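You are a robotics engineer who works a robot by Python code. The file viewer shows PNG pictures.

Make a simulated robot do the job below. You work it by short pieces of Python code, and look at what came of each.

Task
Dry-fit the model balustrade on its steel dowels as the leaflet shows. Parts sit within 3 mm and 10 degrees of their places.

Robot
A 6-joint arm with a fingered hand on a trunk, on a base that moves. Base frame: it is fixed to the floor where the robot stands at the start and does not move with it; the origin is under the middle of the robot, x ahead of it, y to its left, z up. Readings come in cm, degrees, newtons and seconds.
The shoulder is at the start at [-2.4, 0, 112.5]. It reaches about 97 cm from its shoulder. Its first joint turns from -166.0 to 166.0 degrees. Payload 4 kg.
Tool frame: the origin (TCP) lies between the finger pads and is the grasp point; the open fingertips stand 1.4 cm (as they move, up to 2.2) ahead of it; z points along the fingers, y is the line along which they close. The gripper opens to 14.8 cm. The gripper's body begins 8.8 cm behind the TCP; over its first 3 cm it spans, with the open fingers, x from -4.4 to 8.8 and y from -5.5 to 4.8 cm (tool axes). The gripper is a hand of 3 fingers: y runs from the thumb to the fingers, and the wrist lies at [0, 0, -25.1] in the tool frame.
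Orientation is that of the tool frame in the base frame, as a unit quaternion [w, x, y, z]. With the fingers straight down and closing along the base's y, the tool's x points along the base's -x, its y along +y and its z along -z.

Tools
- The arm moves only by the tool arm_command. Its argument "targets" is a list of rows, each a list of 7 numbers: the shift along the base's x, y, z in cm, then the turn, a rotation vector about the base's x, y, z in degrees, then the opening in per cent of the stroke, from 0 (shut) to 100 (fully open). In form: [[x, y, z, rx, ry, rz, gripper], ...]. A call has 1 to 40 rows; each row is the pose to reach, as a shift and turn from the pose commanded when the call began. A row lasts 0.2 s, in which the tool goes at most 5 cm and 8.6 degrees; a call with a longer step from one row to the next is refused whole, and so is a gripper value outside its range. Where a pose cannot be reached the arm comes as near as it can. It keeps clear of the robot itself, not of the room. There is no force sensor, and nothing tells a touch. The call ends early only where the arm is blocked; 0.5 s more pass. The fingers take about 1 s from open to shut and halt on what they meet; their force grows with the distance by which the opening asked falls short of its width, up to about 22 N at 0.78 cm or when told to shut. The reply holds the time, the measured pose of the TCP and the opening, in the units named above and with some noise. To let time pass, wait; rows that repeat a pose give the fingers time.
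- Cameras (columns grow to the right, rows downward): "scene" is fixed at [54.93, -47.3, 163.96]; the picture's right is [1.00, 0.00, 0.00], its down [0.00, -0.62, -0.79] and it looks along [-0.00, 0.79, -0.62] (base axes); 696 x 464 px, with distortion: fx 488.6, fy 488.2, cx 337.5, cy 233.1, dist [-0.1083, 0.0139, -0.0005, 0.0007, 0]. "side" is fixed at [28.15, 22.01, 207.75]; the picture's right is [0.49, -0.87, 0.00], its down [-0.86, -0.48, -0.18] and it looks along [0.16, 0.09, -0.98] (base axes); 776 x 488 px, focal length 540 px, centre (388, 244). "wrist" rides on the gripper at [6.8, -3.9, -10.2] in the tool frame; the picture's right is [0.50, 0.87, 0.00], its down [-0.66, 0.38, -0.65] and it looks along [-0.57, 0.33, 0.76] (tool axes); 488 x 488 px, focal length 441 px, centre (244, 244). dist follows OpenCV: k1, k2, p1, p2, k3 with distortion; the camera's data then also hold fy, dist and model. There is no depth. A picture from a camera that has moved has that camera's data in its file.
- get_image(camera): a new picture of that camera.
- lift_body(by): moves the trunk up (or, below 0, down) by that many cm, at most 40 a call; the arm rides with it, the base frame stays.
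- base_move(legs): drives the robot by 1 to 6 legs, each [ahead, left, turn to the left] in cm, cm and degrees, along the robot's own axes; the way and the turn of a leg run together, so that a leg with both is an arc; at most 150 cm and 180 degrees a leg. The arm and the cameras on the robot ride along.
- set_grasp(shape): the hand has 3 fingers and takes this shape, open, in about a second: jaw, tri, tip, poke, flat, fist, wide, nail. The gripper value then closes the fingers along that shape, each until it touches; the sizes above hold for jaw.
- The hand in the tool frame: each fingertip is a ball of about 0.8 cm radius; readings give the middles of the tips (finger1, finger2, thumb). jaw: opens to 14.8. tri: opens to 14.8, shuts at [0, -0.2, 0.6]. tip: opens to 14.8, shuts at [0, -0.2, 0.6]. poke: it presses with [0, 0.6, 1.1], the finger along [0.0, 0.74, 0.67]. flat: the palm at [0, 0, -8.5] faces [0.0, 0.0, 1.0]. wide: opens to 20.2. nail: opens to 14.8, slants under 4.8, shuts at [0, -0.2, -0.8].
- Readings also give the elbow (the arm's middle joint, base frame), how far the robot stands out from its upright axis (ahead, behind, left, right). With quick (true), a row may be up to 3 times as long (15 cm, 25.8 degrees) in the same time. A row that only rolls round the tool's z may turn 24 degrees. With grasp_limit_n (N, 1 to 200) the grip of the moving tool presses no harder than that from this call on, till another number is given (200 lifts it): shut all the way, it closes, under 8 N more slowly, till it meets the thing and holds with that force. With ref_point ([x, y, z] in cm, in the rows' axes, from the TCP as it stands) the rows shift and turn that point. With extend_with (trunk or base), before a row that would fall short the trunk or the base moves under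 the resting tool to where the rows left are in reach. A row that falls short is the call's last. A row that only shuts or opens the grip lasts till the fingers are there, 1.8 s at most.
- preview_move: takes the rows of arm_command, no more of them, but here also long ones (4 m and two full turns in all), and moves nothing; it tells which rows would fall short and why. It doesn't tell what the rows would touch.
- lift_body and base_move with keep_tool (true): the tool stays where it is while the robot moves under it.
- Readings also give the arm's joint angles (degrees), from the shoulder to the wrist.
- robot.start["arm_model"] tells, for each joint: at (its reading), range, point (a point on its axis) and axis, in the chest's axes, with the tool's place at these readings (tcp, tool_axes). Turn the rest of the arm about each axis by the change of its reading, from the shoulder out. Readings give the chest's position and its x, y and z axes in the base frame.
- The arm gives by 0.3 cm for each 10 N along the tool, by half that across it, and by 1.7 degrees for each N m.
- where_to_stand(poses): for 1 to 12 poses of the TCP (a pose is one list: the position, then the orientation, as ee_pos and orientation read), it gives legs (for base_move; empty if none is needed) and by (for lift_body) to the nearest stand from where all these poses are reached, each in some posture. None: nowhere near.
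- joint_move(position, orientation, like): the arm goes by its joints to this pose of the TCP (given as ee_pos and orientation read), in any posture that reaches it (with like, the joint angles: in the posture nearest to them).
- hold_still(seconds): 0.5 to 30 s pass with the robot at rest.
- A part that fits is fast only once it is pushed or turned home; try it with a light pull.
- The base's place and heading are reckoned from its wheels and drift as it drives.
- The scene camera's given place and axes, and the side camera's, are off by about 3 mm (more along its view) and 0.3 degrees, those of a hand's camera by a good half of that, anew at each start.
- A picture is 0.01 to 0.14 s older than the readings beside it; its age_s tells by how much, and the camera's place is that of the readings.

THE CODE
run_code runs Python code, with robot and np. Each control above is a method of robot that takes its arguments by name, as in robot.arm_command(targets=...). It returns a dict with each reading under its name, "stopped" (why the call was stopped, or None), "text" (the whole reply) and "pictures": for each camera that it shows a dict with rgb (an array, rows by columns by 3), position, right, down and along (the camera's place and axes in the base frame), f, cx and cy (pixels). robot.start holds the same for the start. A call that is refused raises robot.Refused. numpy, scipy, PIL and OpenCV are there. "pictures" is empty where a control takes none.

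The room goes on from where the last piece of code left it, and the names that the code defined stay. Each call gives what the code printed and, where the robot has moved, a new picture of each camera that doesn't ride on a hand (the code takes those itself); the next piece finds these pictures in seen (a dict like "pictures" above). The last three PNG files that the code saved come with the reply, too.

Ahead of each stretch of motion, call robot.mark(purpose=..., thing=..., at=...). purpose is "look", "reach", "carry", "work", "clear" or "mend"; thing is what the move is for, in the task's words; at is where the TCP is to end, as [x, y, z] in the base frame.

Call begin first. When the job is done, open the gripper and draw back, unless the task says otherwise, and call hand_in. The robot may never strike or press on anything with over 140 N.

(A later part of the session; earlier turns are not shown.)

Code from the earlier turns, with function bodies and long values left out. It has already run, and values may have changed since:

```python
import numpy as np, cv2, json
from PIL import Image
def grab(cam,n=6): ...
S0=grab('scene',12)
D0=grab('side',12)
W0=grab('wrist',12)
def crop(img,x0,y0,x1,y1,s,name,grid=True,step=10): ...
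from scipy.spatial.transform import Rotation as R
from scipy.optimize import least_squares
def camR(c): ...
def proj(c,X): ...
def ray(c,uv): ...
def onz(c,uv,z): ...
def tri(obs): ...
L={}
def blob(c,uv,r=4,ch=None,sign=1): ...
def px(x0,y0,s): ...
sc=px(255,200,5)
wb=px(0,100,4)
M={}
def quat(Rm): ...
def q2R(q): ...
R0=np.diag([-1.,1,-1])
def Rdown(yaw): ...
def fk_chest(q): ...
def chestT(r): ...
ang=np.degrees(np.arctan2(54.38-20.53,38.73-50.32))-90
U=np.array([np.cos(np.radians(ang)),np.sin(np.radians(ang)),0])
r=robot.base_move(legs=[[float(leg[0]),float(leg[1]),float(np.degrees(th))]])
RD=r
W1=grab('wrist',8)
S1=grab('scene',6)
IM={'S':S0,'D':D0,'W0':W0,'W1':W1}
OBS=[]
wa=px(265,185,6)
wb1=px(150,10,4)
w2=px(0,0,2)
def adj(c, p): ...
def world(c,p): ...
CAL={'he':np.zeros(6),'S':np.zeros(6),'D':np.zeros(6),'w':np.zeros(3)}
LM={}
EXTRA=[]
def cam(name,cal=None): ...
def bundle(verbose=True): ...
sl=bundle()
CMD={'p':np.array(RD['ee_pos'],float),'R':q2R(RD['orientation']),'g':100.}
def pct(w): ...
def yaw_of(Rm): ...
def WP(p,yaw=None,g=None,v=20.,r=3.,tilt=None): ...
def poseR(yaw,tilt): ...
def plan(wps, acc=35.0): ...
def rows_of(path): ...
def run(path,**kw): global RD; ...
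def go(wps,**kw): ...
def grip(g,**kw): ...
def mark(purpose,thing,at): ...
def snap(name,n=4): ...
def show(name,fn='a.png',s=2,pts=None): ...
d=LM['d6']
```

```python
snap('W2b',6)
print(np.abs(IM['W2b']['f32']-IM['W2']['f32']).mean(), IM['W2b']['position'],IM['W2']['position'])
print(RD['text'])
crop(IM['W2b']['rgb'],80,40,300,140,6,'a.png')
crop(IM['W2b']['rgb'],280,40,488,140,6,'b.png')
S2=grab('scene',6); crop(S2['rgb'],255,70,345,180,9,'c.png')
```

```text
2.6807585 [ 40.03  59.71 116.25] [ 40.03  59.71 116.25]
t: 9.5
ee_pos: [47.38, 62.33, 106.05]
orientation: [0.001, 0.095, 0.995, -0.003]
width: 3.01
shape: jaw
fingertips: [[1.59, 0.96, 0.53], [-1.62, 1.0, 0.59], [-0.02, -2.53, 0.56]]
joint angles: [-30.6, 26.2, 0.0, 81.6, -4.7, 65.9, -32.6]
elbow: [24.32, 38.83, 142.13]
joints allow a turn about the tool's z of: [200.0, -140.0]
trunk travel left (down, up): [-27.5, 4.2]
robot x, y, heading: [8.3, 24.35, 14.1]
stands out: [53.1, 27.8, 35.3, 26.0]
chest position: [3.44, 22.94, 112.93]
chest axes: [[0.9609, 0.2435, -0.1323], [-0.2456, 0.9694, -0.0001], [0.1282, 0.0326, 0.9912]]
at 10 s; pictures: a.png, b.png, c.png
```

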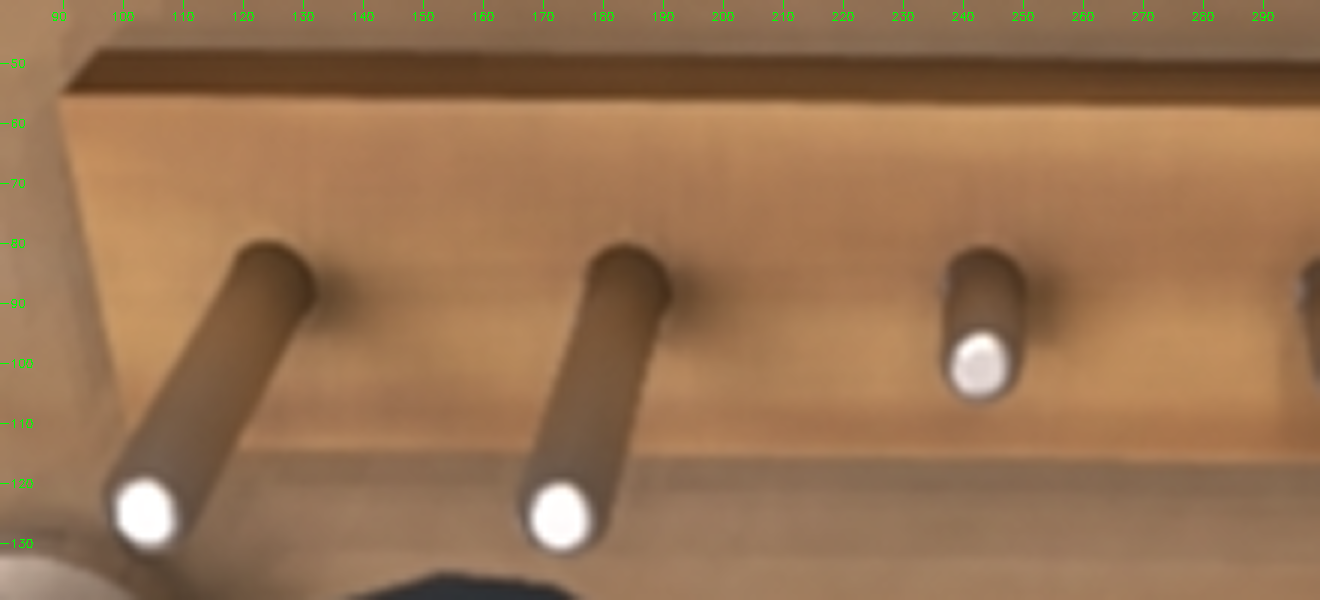

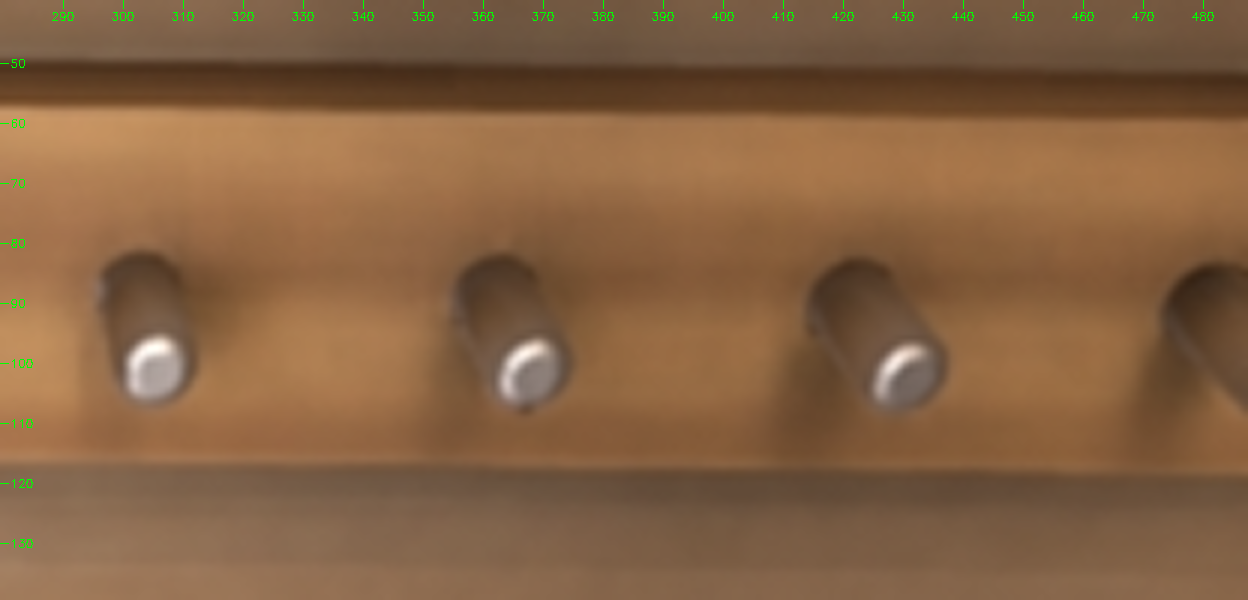

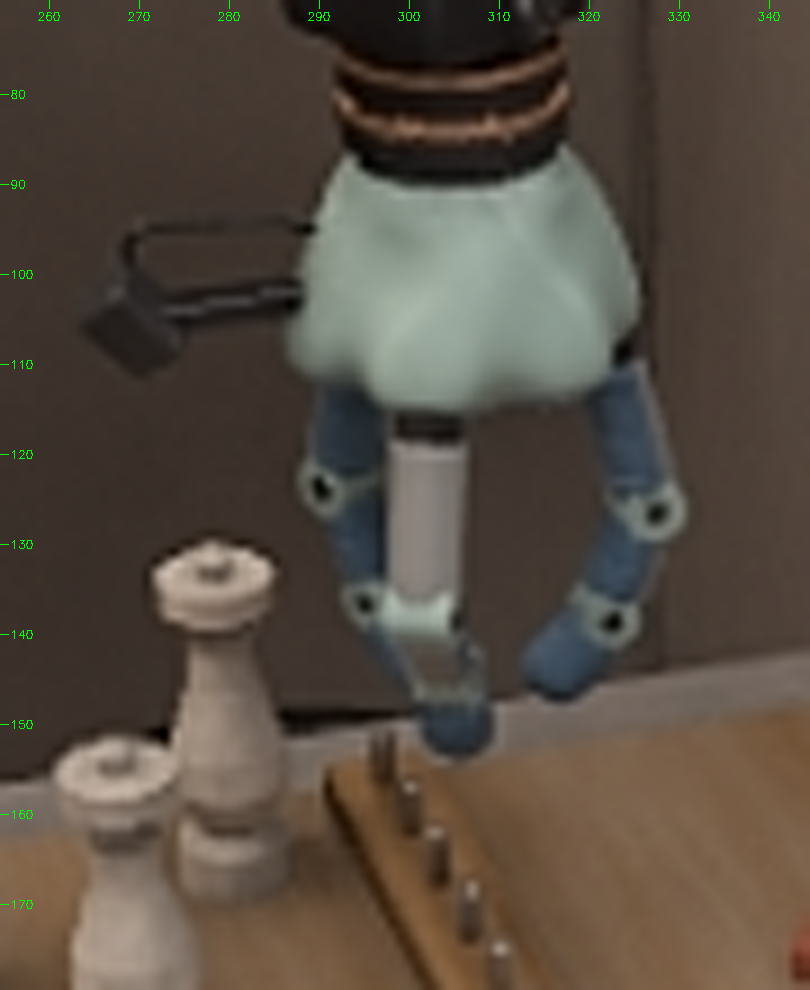

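```python
IM['W2']=IM.pop('W2b')
a_=px(80,40,6); b_=px(280,40,6)
for k,uv in dict(d9=a_(146,513),d8=a_(561,516),d7=a_(980,367),d6=b_(156,370),d5=b_(531,373),d4=b_(904,378),rack_nr=a_(60,94)).items(): OBS.append(('W2',k,np.array(uv),.4))
OBS.append(('W2','cA',blob(IM['W2'],w2(662,510),r=8,ch=0),.2))
sl=bundle()
for n in ['d4','d5','d6','d7','d8','d9','rack_nr','h1','h6','cA']: print(n,LM[n],sl[n])
d=LM['d6']
go([WP([d[0],d[1],97.5],r=3),WP([d[0],d[1],d[2]+2.4],v=8)])
print(RD['fingertips'])
snap('W3'); show('W3')
```

```text
cost 21.39693408710714 311
he [ 0.05 -0.03 -0.11  0.12 -0.1  -0.07] [0.13 0.14 0.15 0.08 0.09 0.1 ]
S [ 0.06  0.16  0.18 -0.23 -0.05  0.3 ] 
D [ 0.01  0.04  0.04 -0.12  0.04  0.04] 
w [ 0.32  0.72 -0.05] [0.1  0.13 0.09]
W0 [ 0.  0.  0.  0.  0. -0.] 
W1 [-0.01 -0.01  0.    0.03 -0.04  0.  ] 
W2 [ 0.01  0.01 -0.01 -0.02  0.02 -0.01] 
S rms 0.2 []
D rms 0.18 []
W0 rms 0.15 []
W1 rms 0.22 []
W2 rms 0.05 []
d4 [46.16 72.71 92.42] [0.15 0.16 0.22]
d5 [47.27 69.42 92.42] [0.14 0.15 0.22]
d6 [48.4  66.11 92.42] [0.14 0.14 0.22]
d7 [49.52 62.79 92.49] [0.14 0.13 0.22]
d8 [50.63 59.49 95.67] [0.13 0.13 0.19]
d9 [51.77 56.19 95.67] [0.13 0.13 0.19]
rack_nr [50.66 53.99 90.59] [0.13 0.13 0.21]
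h1 [38.99 55.09 92.11] [0.14 0.14 0.2 ]
h6 [50.54 21.07 92.1 ] [0.14 0.13 0.2 ]
cA [60.   73.83 90.33] [0.14 0.15 0.22]
t 11.2 n 6 cmd [48.4  66.11 94.82] err [-0.01  0.01  0.07] rot err [ 0.11 -0.01  0.1 ] w 2.48 q [-31.7, 38.5, 0.0, 79.4, -4.9, 55.7, -30.7]
[[1.73, 0.91, 0.52], [-1.71, 0.91, 0.47], [-0.06, -2.03, 0.67]]
at 11 s; pictures: scene, side, a.png
```

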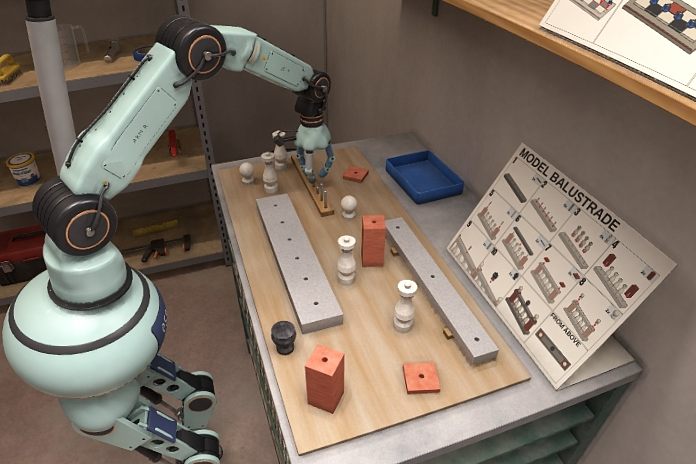

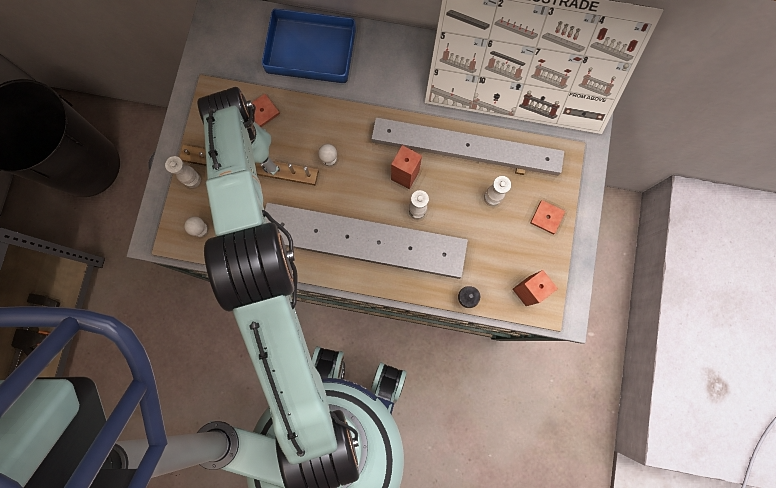

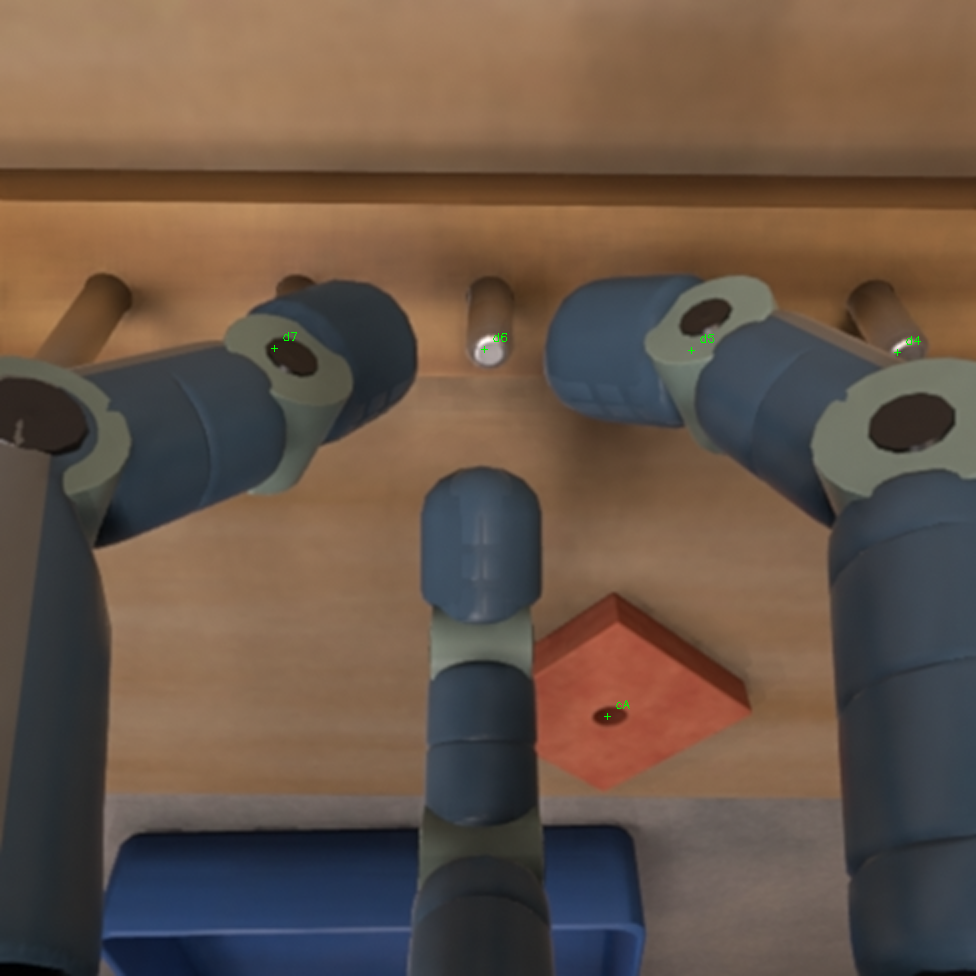

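```python
W3=IM['W3']
crop(W3['rgb'],190,120,300,250,9,'a.png')
OBS.append(('W3','cA',blob(W3,w2(610,716),r=12,ch=0),.25))
OBS.append(('W3','d6',blob(W3,w2(489,352),r=8,ch=2,sign=-1),.4)); print(OBS[-2:])
# camera in tool frame from the readings
for k in ('W2','W3'):
    c=IM[k]; Rt=q2R(c['rd']['orientation']); print(np.array2string(Rt.T@(c['position']-np.array(c['rd']['ee_pos'])),precision=3), np.array2string(camR(c)@Rt,precision=4))
sl=bundle()
for n in ['d4','d5','d6','d7','d8','d9','rack_nr','h1','h6','cA']: print(n,LM[n],sl[n])
c=cam('W3'); Rt=q2R(RD['orientation'])
print(proj(c,np.array(RD['fingertips'])@Rt.T+RD['ee_pos']), proj(c,np.array([[0,0,.6]])@Rt.T+RD['ee_pos']))
```

```text
[('W3', 'cA', array([304.39, 357.62]), 0.25), ('W3', 'd6', array([243.49, 174.32]), 0.4)]
[  6.695  -4.022 -10.194] [[ 0.5017  0.8651  0.0015]
 [-0.6525  0.3795 -0.6559]
 [-0.5679  0.3281  0.7549]]
[  6.771  -3.859 -10.256] [[ 0.5021  0.8648  0.0025]
 [-0.6543  0.3818 -0.6528]
 [-0.5655  0.3262  0.7575]]
cost 22.14425989454109 321
he [ 0.05 -0.03 -0.1   0.12 -0.08 -0.06] [0.12 0.14 0.14 0.07 0.09 0.1 ]
S [ 0.07  0.16  0.14 -0.22 -0.05  0.3 ] 
D [ 0.03  0.05 -0.04 -0.1   0.01  0.04] 
w [ 0.31  0.69 -0.05] [0.1  0.11 0.09]
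W0 [ 0.   -0.    0.    0.   -0.   -0.01] 
W1 [-0.01 -0.    0.    0.02 -0.04  0.  ] 
W2 [ 0.02  0.01 -0.01 -0.02  0.05 -0.01] 
W3 [-0.02 -0.   -0.    0.   -0.02  0.  ] 
S rms 0.2 []
D rms 0.18 []
W0 rms 0.15 []
W1 rms 0.22 []
W2 rms 0.05 []
W3 rms 0.04 []
d4 [46.16 72.78 92.39] [0.13 0.14 0.19]
d5 [47.27 69.48 92.39] [0.13 0.13 0.19]
d6 [48.41 66.17 92.39] [0.13 0.13 0.19]
d7 [49.52 62.84 92.45] [0.13 0.13 0.2 ]
d8 [50.64 59.53 95.63] [0.12 0.12 0.18]
d9 [51.78 56.23 95.64] [0.12 0.12 0.18]
rack_nr [50.67 54.03 90.55] [0.12 0.12 0.19]
h1 [38.98 55.14 92.06] [0.13 0.13 0.18]
h6 [50.55 21.08 92.06] [0.13 0.12 0.18]
cA [60.02 73.91 90.28] [0.13 0.13 0.19]
[[299.46 178.94]
 [239.91 256.52]
 [180.58 178.01]] [[241.96 206.58]]
at 11 s; pictures: a.png
```

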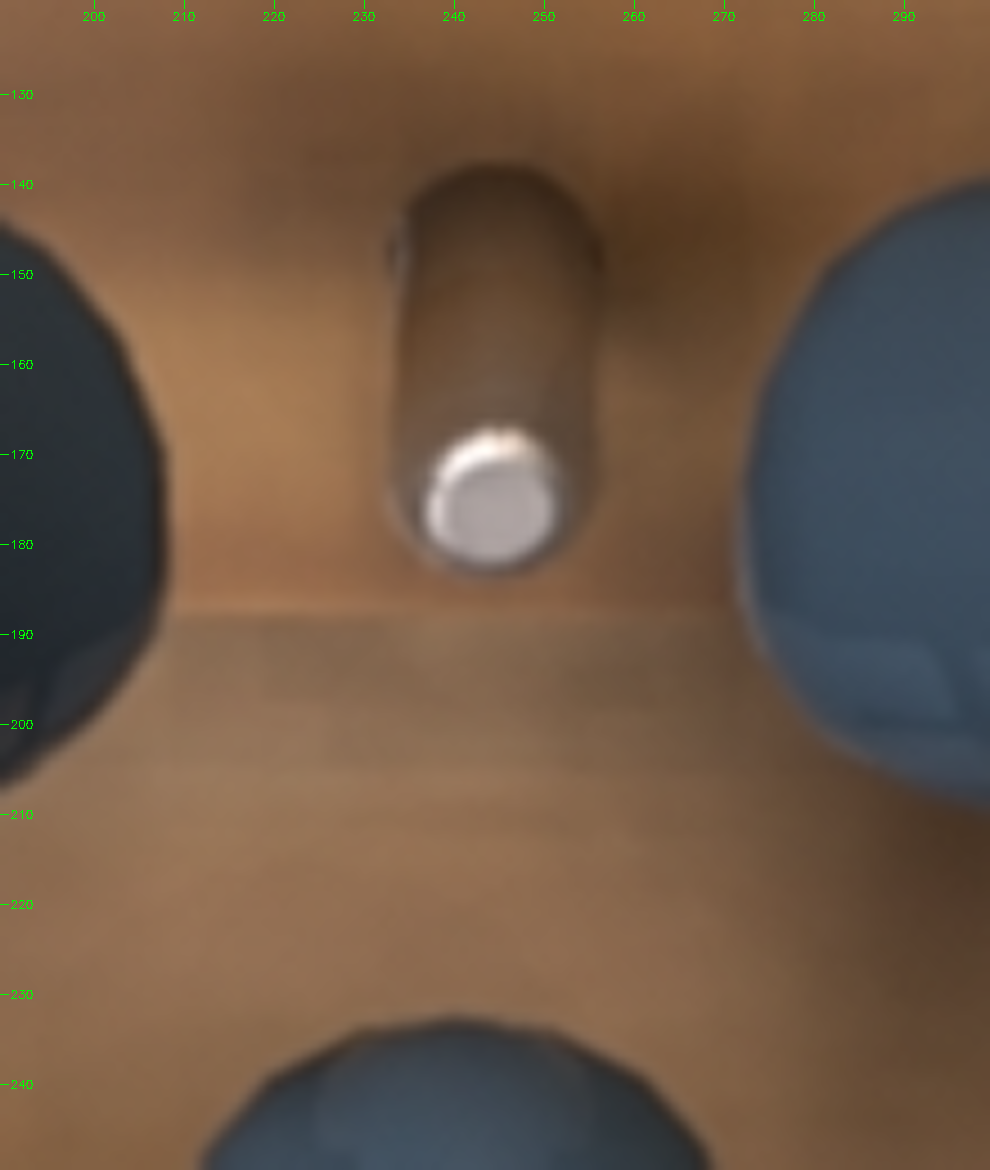

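```python
OBS[-1]=('W3','d6',np.array([244.7,176.3]),.4)
bundle(False)
s_=0.6539; c_=np.sqrt(1-s_**2); k30=np.sqrt(3)/2
RTC=np.array([[.5,k30,0],[-k30*c_,.5*c_,-s_],[-k30*s_,.5*s_,c_]]); PTC=np.array([6.765,-3.905,-10.22])
def tool(name):
    c=IM[name]; Rt=camR(c).T@RTC; return c['position']-Rt@PTC,Rt
def terr(name):
    p,Rt=tool(name); c=IM[name]['cmd']; return p-c['p'],np.degrees(R.from_matrix(Rt@c['R'].T).as_rotvec())
print(terr('W2'),terr('W3'),LM['d6'])
d=LM['d6']; e=terr('W3')[0]
go([WP([d[0]-e[0],d[1]-e[1],d[2]+.1-e[2]],v=6)])
grip(0,grasp_limit_n=12); print(RD['fingertips'])
snap('W4')
mark('carry','steel dowel',[*LM['h1'][:2],93.6])
go([WP(CMD['p']+[0,0,3.0],v=5)]); print(RD['fingertips'])
snap('W5'); print(terr('W4'),terr('W5'))
def side(names,box,s,fn='a.png'):
    x0,y0,x1,y1=box; out=[]
    for n in names:
        crop(IM[n]['rgb'] if isinstance(n,str) else n,x0,y0,x1,y1,s,'tmp.bmp'); out.append(np.array(Image.open('tmp.bmp')))
    Image.fromarray(np.hstack(out)).save(fn)
side(['W4','W5'],(190,110,300,260),6)
```

```text
(array([-0.01, -0.03,  0.05]), array([-0.39, -0.25,  0.2 ])) (array([-0.02,  0.04,  0.09]), array([-0.05,  0.02,  0.24])) [48.45 66.23 92.33]
t 12.2 n 3 cmd [48.48 66.18 92.33] err [-0.14 -0.07  0.06] rot err [0.  0.  0.1] w 2.48 q [-31.6, 40.5, 0.0, 80.0, -5.0, 53.2, -30.6]
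t 13.5 n 1 cmd [48.48 66.18 92.33] err [-0.12 -0.08  0.02] rot err [0.  0.  0.1] w 0.35 q [-31.5, 40.6, 0.0, 80.0, -5.0, 53.1, -30.7]
[[1.01, 0.55, 0.53], [-0.88, 0.49, 0.53], [0.02, -0.86, 0.63]]
t 14.7 n 4 cmd [48.48 66.18 95.33] err [-0.1  -0.13  0.08] rot err [ 0.11 -0.01  0.1 ] w 0.3 q [-31.8, 38.2, 0.0, 79.0, -4.8, 56.4, -30.8]
[[0.93, 0.56, 0.65], [-0.85, 0.41, 0.48], [0.02, -0.86, 0.63]]
(array([-0.12, -0.1 ,  0.11]), array([-0.15, -0.06,  0.18])) (array([-0.05,  0.08,  0.12]), array([ 0.03, -0.02,  0.27]))
at 15 s; pictures: scene, side, a.png
```

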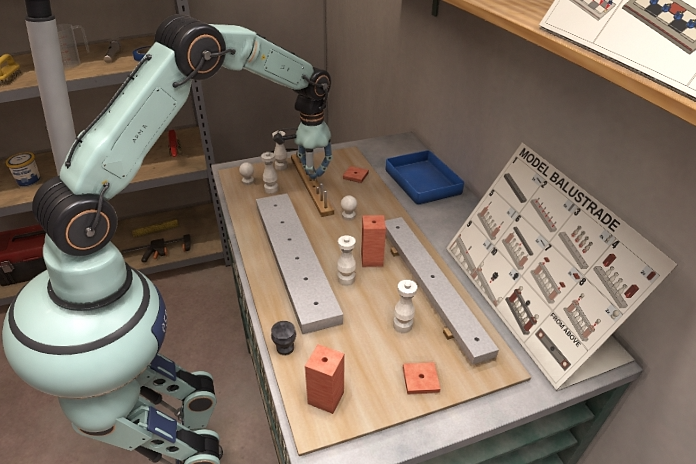

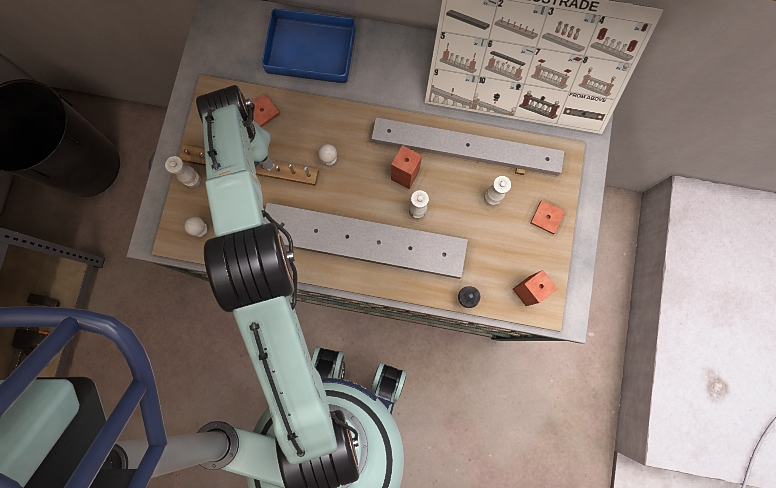

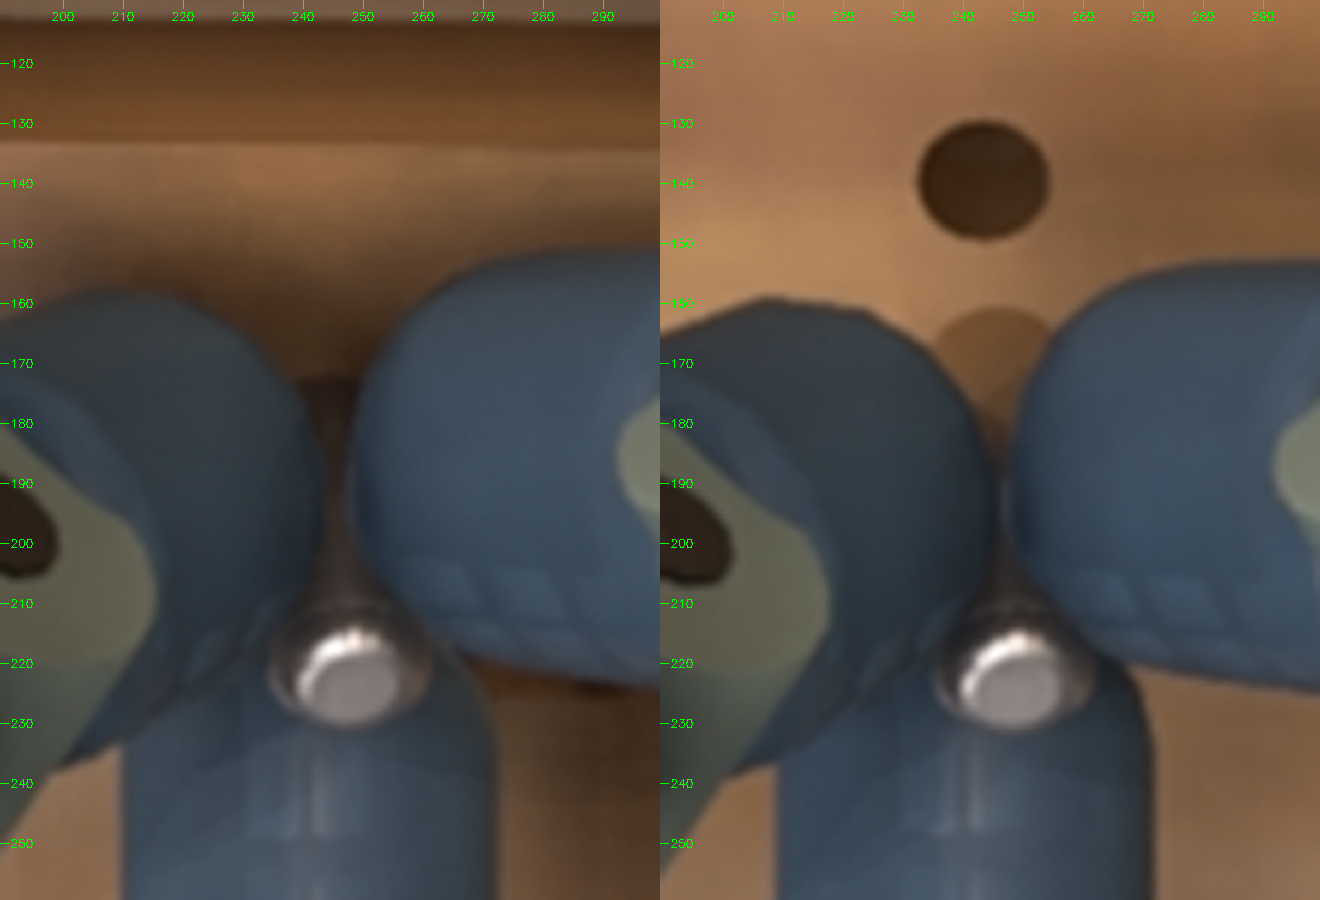

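```python
from scipy.ndimage import map_coordinates, gaussian_filter
def samp(c,P,ch=None):
    img=c['f32']; P=np.asarray(P)
    return np.stack([map_coordinates(img[...,k],[P[...,1],P[...,0]],order=1,mode='nearest') for k in range(3)],-1)
def edge(c,p,n,half=4,sign=0,sm=1.):
    # sub-pixel edge along direction n from p; sign +1: brighter along n
    t=np.arange(-half-2,half+2.01,.25); n=np.array(n,float)/np.linalg.norm(n); tg=np.array([-n[1],n[0]])
    v=np.mean([samp(c,p+t[:,None]*n+o*tg) for o in(-.7,0,.7)],0)
    g=gaussian_filter(v,(sm*4*.7,0),order=(1,0))*4
    m=np.linalg.norm(g,axis=1) if sign==0 else g.sum(1)*sign/1.732
    m[np.abs(t)>half]=-1e3; i=np.argmax(m); 
    if 0<i<len(t)-1 and m[i-1]>-1e2 and m[i+1]>-1e2: dt=.25*.5*(m[i-1]-m[i+1])/(m[i-1]-2*m[i]+m[i+1]-1e-9)
    else: return p+t[i]*n,0.
    return p+(t[i]+dt)*n,m[i]
def circ(X,r,n=48,ax=(0,0,1.)):
    ax=np.array(ax,float); ax/=np.linalg.norm(ax); e1=np.cross(ax,[0,1,0]); e1/=np.linalg.norm(e1); e2=np.cross(ax,e1)
    a=np.linspace(0,2*np.pi,n,endpoint=False); return X+r*(np.outer(np.cos(a),e1)+np.outer(np.sin(a),e2))
def fit_circle(c,X,r,half=4,sign=0,sel=None,free_r=True,iters=3,thr=2.,n=64,draw=None):
    # level circle at height X[2]; returns centre, radius, rms, edge points
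    X=np.array(X,float)
    for it in range(iters):
        P=proj(c,circ(X,r,n)); ctr=proj(c,X)[0]; T=np.roll(P,-1,0)-np.roll(P,1,0); N=np.stack([T[:,1],-T[:,0]],1); N*=np.sign(((P-ctr)*N).sum(1))[:,None]; N/=np.linalg.norm(N,axis=1)[:,None]
        E=[]
        for p,nn in zip(P,N):
            if not(1<p[0]<c['rgb'].shape[1]-2 and 1<p[1]<c['rgb'].shape[0]-2): continue
            if sel is not None and not sel(nn,p): continue
            e,m=edge(c,p,nn,half if it==0 else min(half,2.5),sign)
            if m>thr: E.append(e)
        Q=np.array([onz(c,e,X[2]) for e in E])[:,:2]
        s=least_squares(lambda x:np.linalg.norm(Q-x[:2],axis=1)-(x[2] if free_r else r),[X[0],X[1],r],loss='cauchy',f_scale=.02)
        X[:2]=s.x[:2]
        if free_r: r=s.x[2]
    return X,r,np.sqrt(np.median(s.fun**2)),np.array(E)
c4,c5=cam('W4'),cam('W5')
print('top W4',onz(c4,(247.6,223.6),92.35))
X,r_,e_,E=fit_circle(c5,onz(c5,(243.3,139.5),90.53),.44,sign=1); print('rack hole',X,r_,e_)
p4,R4=tool('W4'); p5,R5=tool('W5'); print(p4,p5)
zt=92.35+p5[2]-p4[2]; top=onz(c5,(248.1,224.4),zt); print('top',top,'tool',R5.T@(top-p5))
for Ls in (2.3,2.5,2.6,2.7,2.9):
    X=onz(c5,(245.5,160.4),zt-Ls); X[:2]+=.4*U[:2]
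    X,r_,e_,E=fit_circle(c5,X,.4,sign=1,sel=lambda n,p:n[1]<-.75,free_r=False,thr=1); print(Ls,X,X-top,e_,len(E))
S3=grab('scene',8); crop(S3['rgb'],290,150,340,205,16,'a.png')
```

```text
top W4 [48.51 66.31 92.35]
rack hole [48.41 66.29 90.53] 0.4137484532378469 0.0010257534934242612
[48.36 66.09 92.44] [48.43 66.26 95.45]
top [48.6  66.51 95.36] tool [-0.12  0.28  0.09]
2.3 [48.21 66.31 93.06] [-0.38 -0.2  -2.3 ] 0.0010547058511817273 16
2.5 [48.32 66.35 92.86] [-0.27 -0.16 -2.5 ] 0.0009154853594336825 16
2.6 [48.38 66.37 92.76] [-0.22 -0.14 -2.6 ] 0.0008357676351727783 16
2.7 [48.43 66.39 92.66] [-0.17 -0.12 -2.7 ] 0.0007926671256141377 16
2.9 [48.54 66.43 92.46] [-0.06 -0.08 -2.9 ] 0.0010834895638871112 16
at 15 s; pictures: a.png
```

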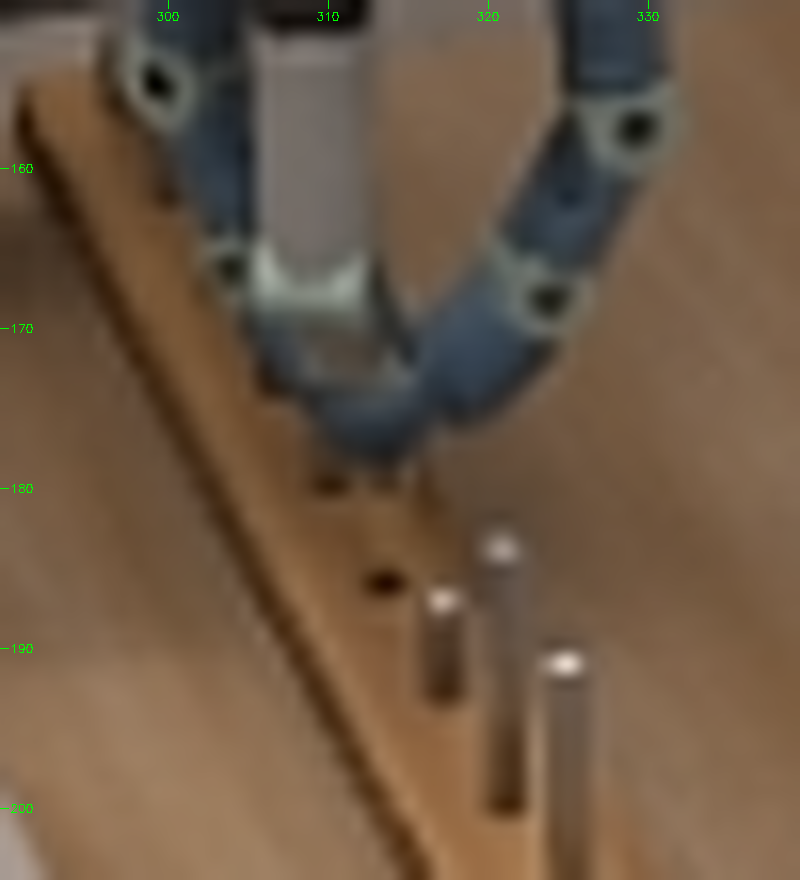

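```python
def zvert(c,uv,xy):
    # height where the ray passes the vertical through xy; also the miss
    d=ray(c,uv); t=((xy[:2]-c['position'][:2])@d[:2])/(d[:2]@d[:2]); X=c['position']+t*d; return X[2],np.linalg.norm(X[:2]-xy[:2])
def zplane(c,uv,X0,n):
    d=ray(c,uv); t=((X0-c['position'])@n)/(d@n); return (c['position']+t*d)[2]
zr=90.53
for nm,u,v0,v1 in [('W2',200,49.5,56),('W3',244,85.5,102),('W4',244,113,133.5)]:
    c=cam(nm); a,_=edge(c,np.array([u,v0],float),(0,1),4,-1); b,_=edge(c,np.array([u,v1],float),(0,1),3,1)
    B=onz(c,b,zr); print(nm,a,b,'u of edge',B@U,'board z',zplane(c,a,B,U))
c=cam('W3'); X,r_,e_,E=fit_circle(c,onz(c,(244.7,148.5),zr),.42,sign=1,sel=lambda n,p:n[1]<-.2,free_r=False); print(X,e_,X@U,zvert(c,(244.7,176.3),X))
c=cam('W2')
for n,uv,top in [('d7',a_(984,286),a_(980,371)),('d8',a_(628,286),a_(561,520)),('d9',a_(275,283),a_(146,517)),('d6',b_(141,292),b_(157,374)),('d5',b_(495,295),b_(531,377)),('d4',b_(850,300),b_(905,382))]:
    X,r_,e_,E=fit_circle(c,onz(c,uv,zr),.42,half=2.5,sign=1,sel=lambda n,p:n[1]<-.3,free_r=False); print(n,X,round(e_,3),X@U,zvert(c,top,X))
print(onz(c5,(243.3,139.5),zr)@U)
# base plate, pier and cap heights
c=cam('W0')
t=onz(c,wb(316,342),LM['pB'][2]); print('pier foot',zvert(c,wb(447,89),t))
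t=onz(c,wb(500,498),LM['pB'][2]); print('pier foot',zvert(c,wb(588,232),t))
c=cam('S'); print('base foot',zvert(c,sc(237,669),LM['base_nr']),zvert(c,sc(439,619),LM['base_fr']),'rail foot',zvert(c,sc(1091,829),LM['rail_nr']))
c=cam('W3'); t=onz(c,w2(611,625),LM['cA'][2]); print('cap foot',zvert(c,w2(615,593),t),LM['cA'])
show('W5','a.png',pts={}); 
```

```text
W2 [200.    48.61] [200.    56.37] u of edge 65.46533536929124 board z 89.16189200411301
W3 [244.    85.86] [244.   102.32] u of edge 65.4665583683418 board z 89.04525857118537
W4 [244.   112.69] [244.   133.54] u of edge 65.37003954240171 board z 89.06851703525578
[48.38 66.2  90.53] 0.0033776998327432134 67.21284546921939 (np.float64(92.47712563387836), np.float64(0.0021838221737456973))
d7 [49.55 62.89 90.53] 0.003 67.24620246594223 (np.float64(92.48111122417782), np.float64(0.01674649958760065))
d8 [50.68 59.57 90.53] 0.002 67.24559616210198 (np.float64(95.61489443929683), np.float64(0.006660040171624898))
d9 [51.82 56.25 90.53] 0.001 67.24321087406429 (np.float64(95.61913319656182), np.float64(0.006567566132621579))
d6 [48.41 66.21 90.53] 0.004 67.25039103222217 (np.float64(92.45556469836202), np.float64(0.013089744553455502))
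d5 [47.28 69.52 90.53] 0.005 67.25177159076986 (np.float64(92.41673172760073), np.float64(0.030784858313373867))
d4 [46.15 72.84 90.53] 0.003 67.25834086641365 (np.float64(92.3978379496208), np.float64(0.05041783905431458))
67.25455459450396
pier foot (np.float64(89.25132916770815), np.float64(0.005084877515029495))
pier foot (np.float64(89.36295148312416), np.float64(0.023297188181351725))
base foot (np.float64(89.3415799428314), np.float64(0.0048032514873164334)) (np.float64(89.105855815727), np.float64(0.07040114648568868)) rail foot (np.float64(90.03987705239867), np.float64(0.24174271705372982))
cap foot (np.float64(89.13293940283496), np.float64(0.21826878517287818)) [60.08 73.95 90.21]
at 15 s; pictures: a.png
```

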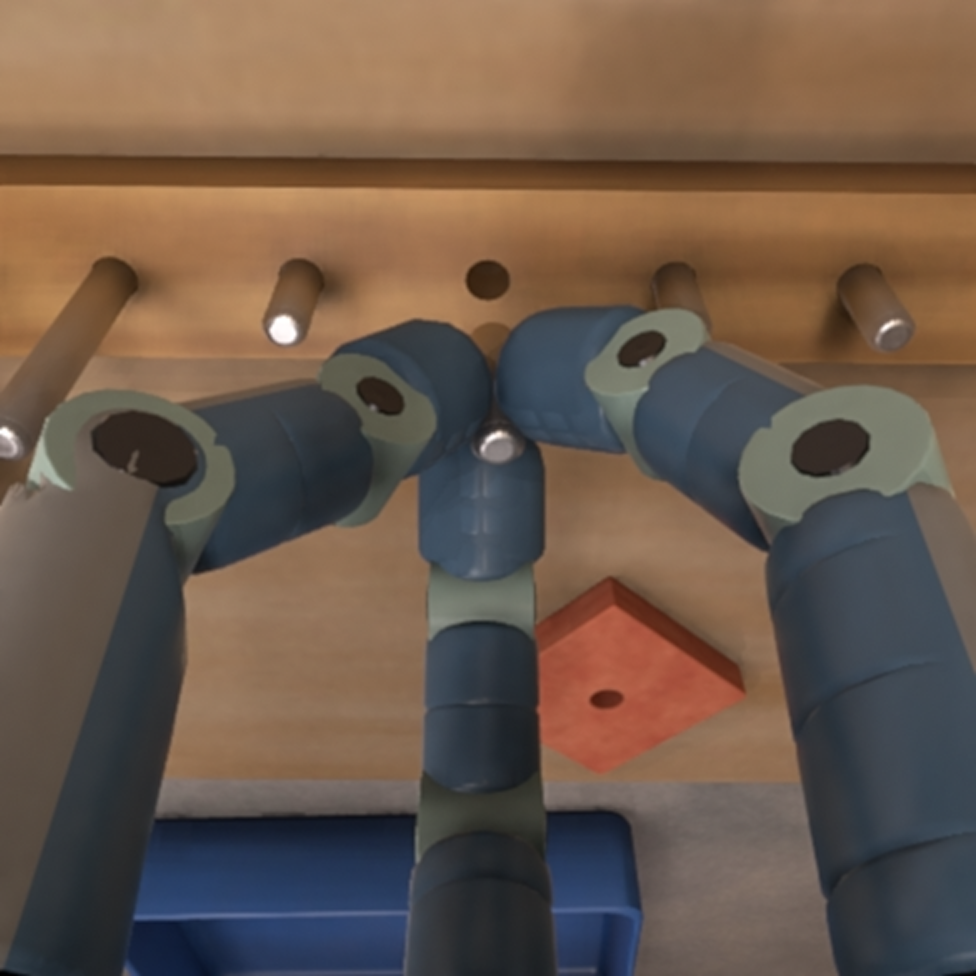

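```python
def inplane(uv,p,Rt,dirv):
    c=cam('S'); e=Rt@np.array(dirv); z=Rt[:,2]; n=np.cross(e,z); d=ray(c,uv); X=c['position']+d*((p-c['position'])@n)/(d@n); return np.array([(X-p)@e,(X-p)@z])
p,Rt=tool('W2'); print([inplane(uv,p,Rt,[-k30,.5,0]) for uv in[(316.5,143.5),(322.7,138.5),(327.5,126.5),(323,110)]])
p,Rt=tool('W1'); print([inplane(uv,p,Rt,[-k30,.5,0]) for uv in[(296.5,137),(296.5,131),(291.5,118),(281,108)]])
p,Rt=tool('W5'); print([inplane(uv,p,Rt,[-k30,.5,0]) for uv in[(318,172.5),(323.7,168.2),(329.2,157.5)]])
```

```text
[array([2.43, 0.72]), array([ 4.1 , -0.38]), array([ 5.43, -3.45]), array([ 4.38, -8.01])]
[array([8.44, 0.48]), array([ 8.53, -0.85]), array([ 7.46, -4.09]), array([ 5.05, -6.99])]
[array([1.37, 0.9 ]), array([ 3.01, -0.11]), array([ 4.62, -3.11])]
at 15 s; pictures: none, as the robot has not moved
```

```python
ZB=89.15
OB={}  # name: ('cyl',xy,r,ztop) or ('box',xy,ang,hx,hy,ztop)
for k in ('bal1','bal2','bal3','bal4'): OB[k]=('cyl',LM[k][:2].copy(),2.0,100.6)
for k in ('ball1','ball2'): OB[k]=('cyl',LM[k][:2].copy(),2.1,95.1)
OB['urn']=('cyl',LM['urn'][:2].copy(),2.3,96)
for k in ('pA','pB'): OB[k]=('cyl',LM[k][:2].copy(),3.2,100.1)
for k in ('cA','cB'): OB[k]=('cyl',LM[k][:2].copy(),3.6,90.3)
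for i in (1,2,3,4,5,7,8,9): OB['d%d'%i]=('cyl',LM['d%d'%i][:2].copy(),.4,92.5 if i<8 else 95.65)
OB['rack']=('box',LM['d5'][:2].copy(),ang,1.8,15.8,90.55)
OB['base']=('box',(LM['h1'][:2]+LM['h6'][:2])/2,ang,4.25,22.5,92.06)
OB['rail']=('box',LM['r2'][:2].copy(),ang,2.6,21.6,92.5)
OB['board']=('box',np.array([50.,40]),ang,60,80,ZB)
OB['tray']=('box',onz(cam('D'),(308,45),92)[:2],ang,8,10.5,93.5)
def hand_pts(g):
    rt=.8+g/100*7.4; out=[]
    k2=np.array([np.interp(rt,[.8,2,8.2],[2.5,3.7,8.3]),np.interp(rt,[.8,2,8.2],[-.3,-.5,-.8])]); k1=np.array([np.interp(rt,[.8,2,8.2],[4.15,5.,7.2]),np.interp(rt,[.8,2,8.2],[-3.3,-3.6,-4.1])])
    ch=[np.array([rt,.6]),k2,k1,np.array([3.7,-8.8])]
    for dv in ([k30,.5],[-k30,.5],[0,-1]):
        for j,(a,b) in enumerate(zip(ch[:-1],ch[1:])):
            for t in np.linspace(0,1,5):
                q=a+(b-a)*t; out.append([dv[0]*q[0],dv[1]*q[0],q[1],.85 if j==0 and t<.5 else 1.])
    for a in np.arange(0,360,30): out.append([3.3*np.cos(np.radians(a)),3.3*np.sin(np.radians(a)),-10.2,1.7])
    out+=[[0,0,-10.2,1.7],[7.2,-4.15,-10.7,1.9]]
    return np.array(out)
def obdist(o,P):
    if o[0]=='cyl': dh=np.linalg.norm(P[:,:2]-o[1],axis=1)-o[2]
    else:
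        a=np.radians(o[2]); d=P[:,:2]-o[1]; q=np.abs(np.stack([d@[np.cos(a),np.sin(a)],d@[-np.sin(a),np.cos(a)]],1))-[o[3],o[4]]
        dh=np.linalg.norm(np.maximum(q,0),axis=1)+np.minimum(q.max(1),0)
    dz=P[:,2]-o[-1]
    return np.hypot(np.maximum(dh,0),np.maximum(dz,0))+np.minimum(np.maximum(dh,dz),0)
def clear(path,held=None,skip=(),n=4,gfix=None,start=True,quiet=False):
    st=np.vstack([np.r_[CMD['p'],CMD['yaw'],CMD['tilt'],CMD['g']],path]) if start else np.array(path); res={}
    tt=np.linspace(0,len(st)-1,max(1,(len(st)-1)*4+1))
    for t in tt:
        s=np.array([np.interp(t,np.arange(len(st)),st[:,k]) for k in range(7)]); Rm=poseR(s[3],s[4:6])
        for tag,H in (('hand',hand_pts(s[6] if gfix is None else gfix)),('held',held)):
            if H is None: continue
            P=H[:,:3]@Rm.T+s[:3]
            for k,o in OB.items():
                if k in skip: continue
                dd=(obdist(o,P)-H[:,3]).min()
                if dd<res.get((tag,k),(99,))[0]: res[(tag,k)]=(dd,t)
    l=sorted(res.items(),key=lambda x:x[1][0])[:n]
    if not quiet: print('clear:',', '.join('%s-%s %.1f@%.0f'%(k[0],k[1],v[0],v[1]) for k,v in l))
    return l[0][1][0]
def rod(z0,z1,r): return np.array([[0,0,z,r] for z in np.linspace(z0,z1-r,6)])
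h=LM['h1']
path=plan([WP(CMD['p']+[-.3,-.3,2.5],r=2),WP([h[0]-.05,h[1]-.15,98.3],r=2.5),WP([h[0]-.05,h[1]-.15,95.8],v=7)])
clear(path,rod(0,3.1,.4),gfix=3)
run(path); snap('W6'); print(terr('W6'))
side(['W5','W6'],(190,110,300,260),6); show('W6','b.png')
```

```text
clear: held-base 0.6@7, held-rack 1.7@0, hand-d7 2.2@0, hand-d5 2.2@0
t 16.4 n 7 cmd [38.94 55.01 95.8 ] err [-0.   -0.    0.08] rot err [ 0.11 -0.01  0.1 ] w 0.35 q [-30.5, 19.3, 0.0, 113.2, -5.9, 41.1, -30.2]
(array([-0.07, -0.01,  0.05]), array([ 0.03, -0.  ,  0.14]))
at 16 s; pictures: scene, side, a.png, b.png
```

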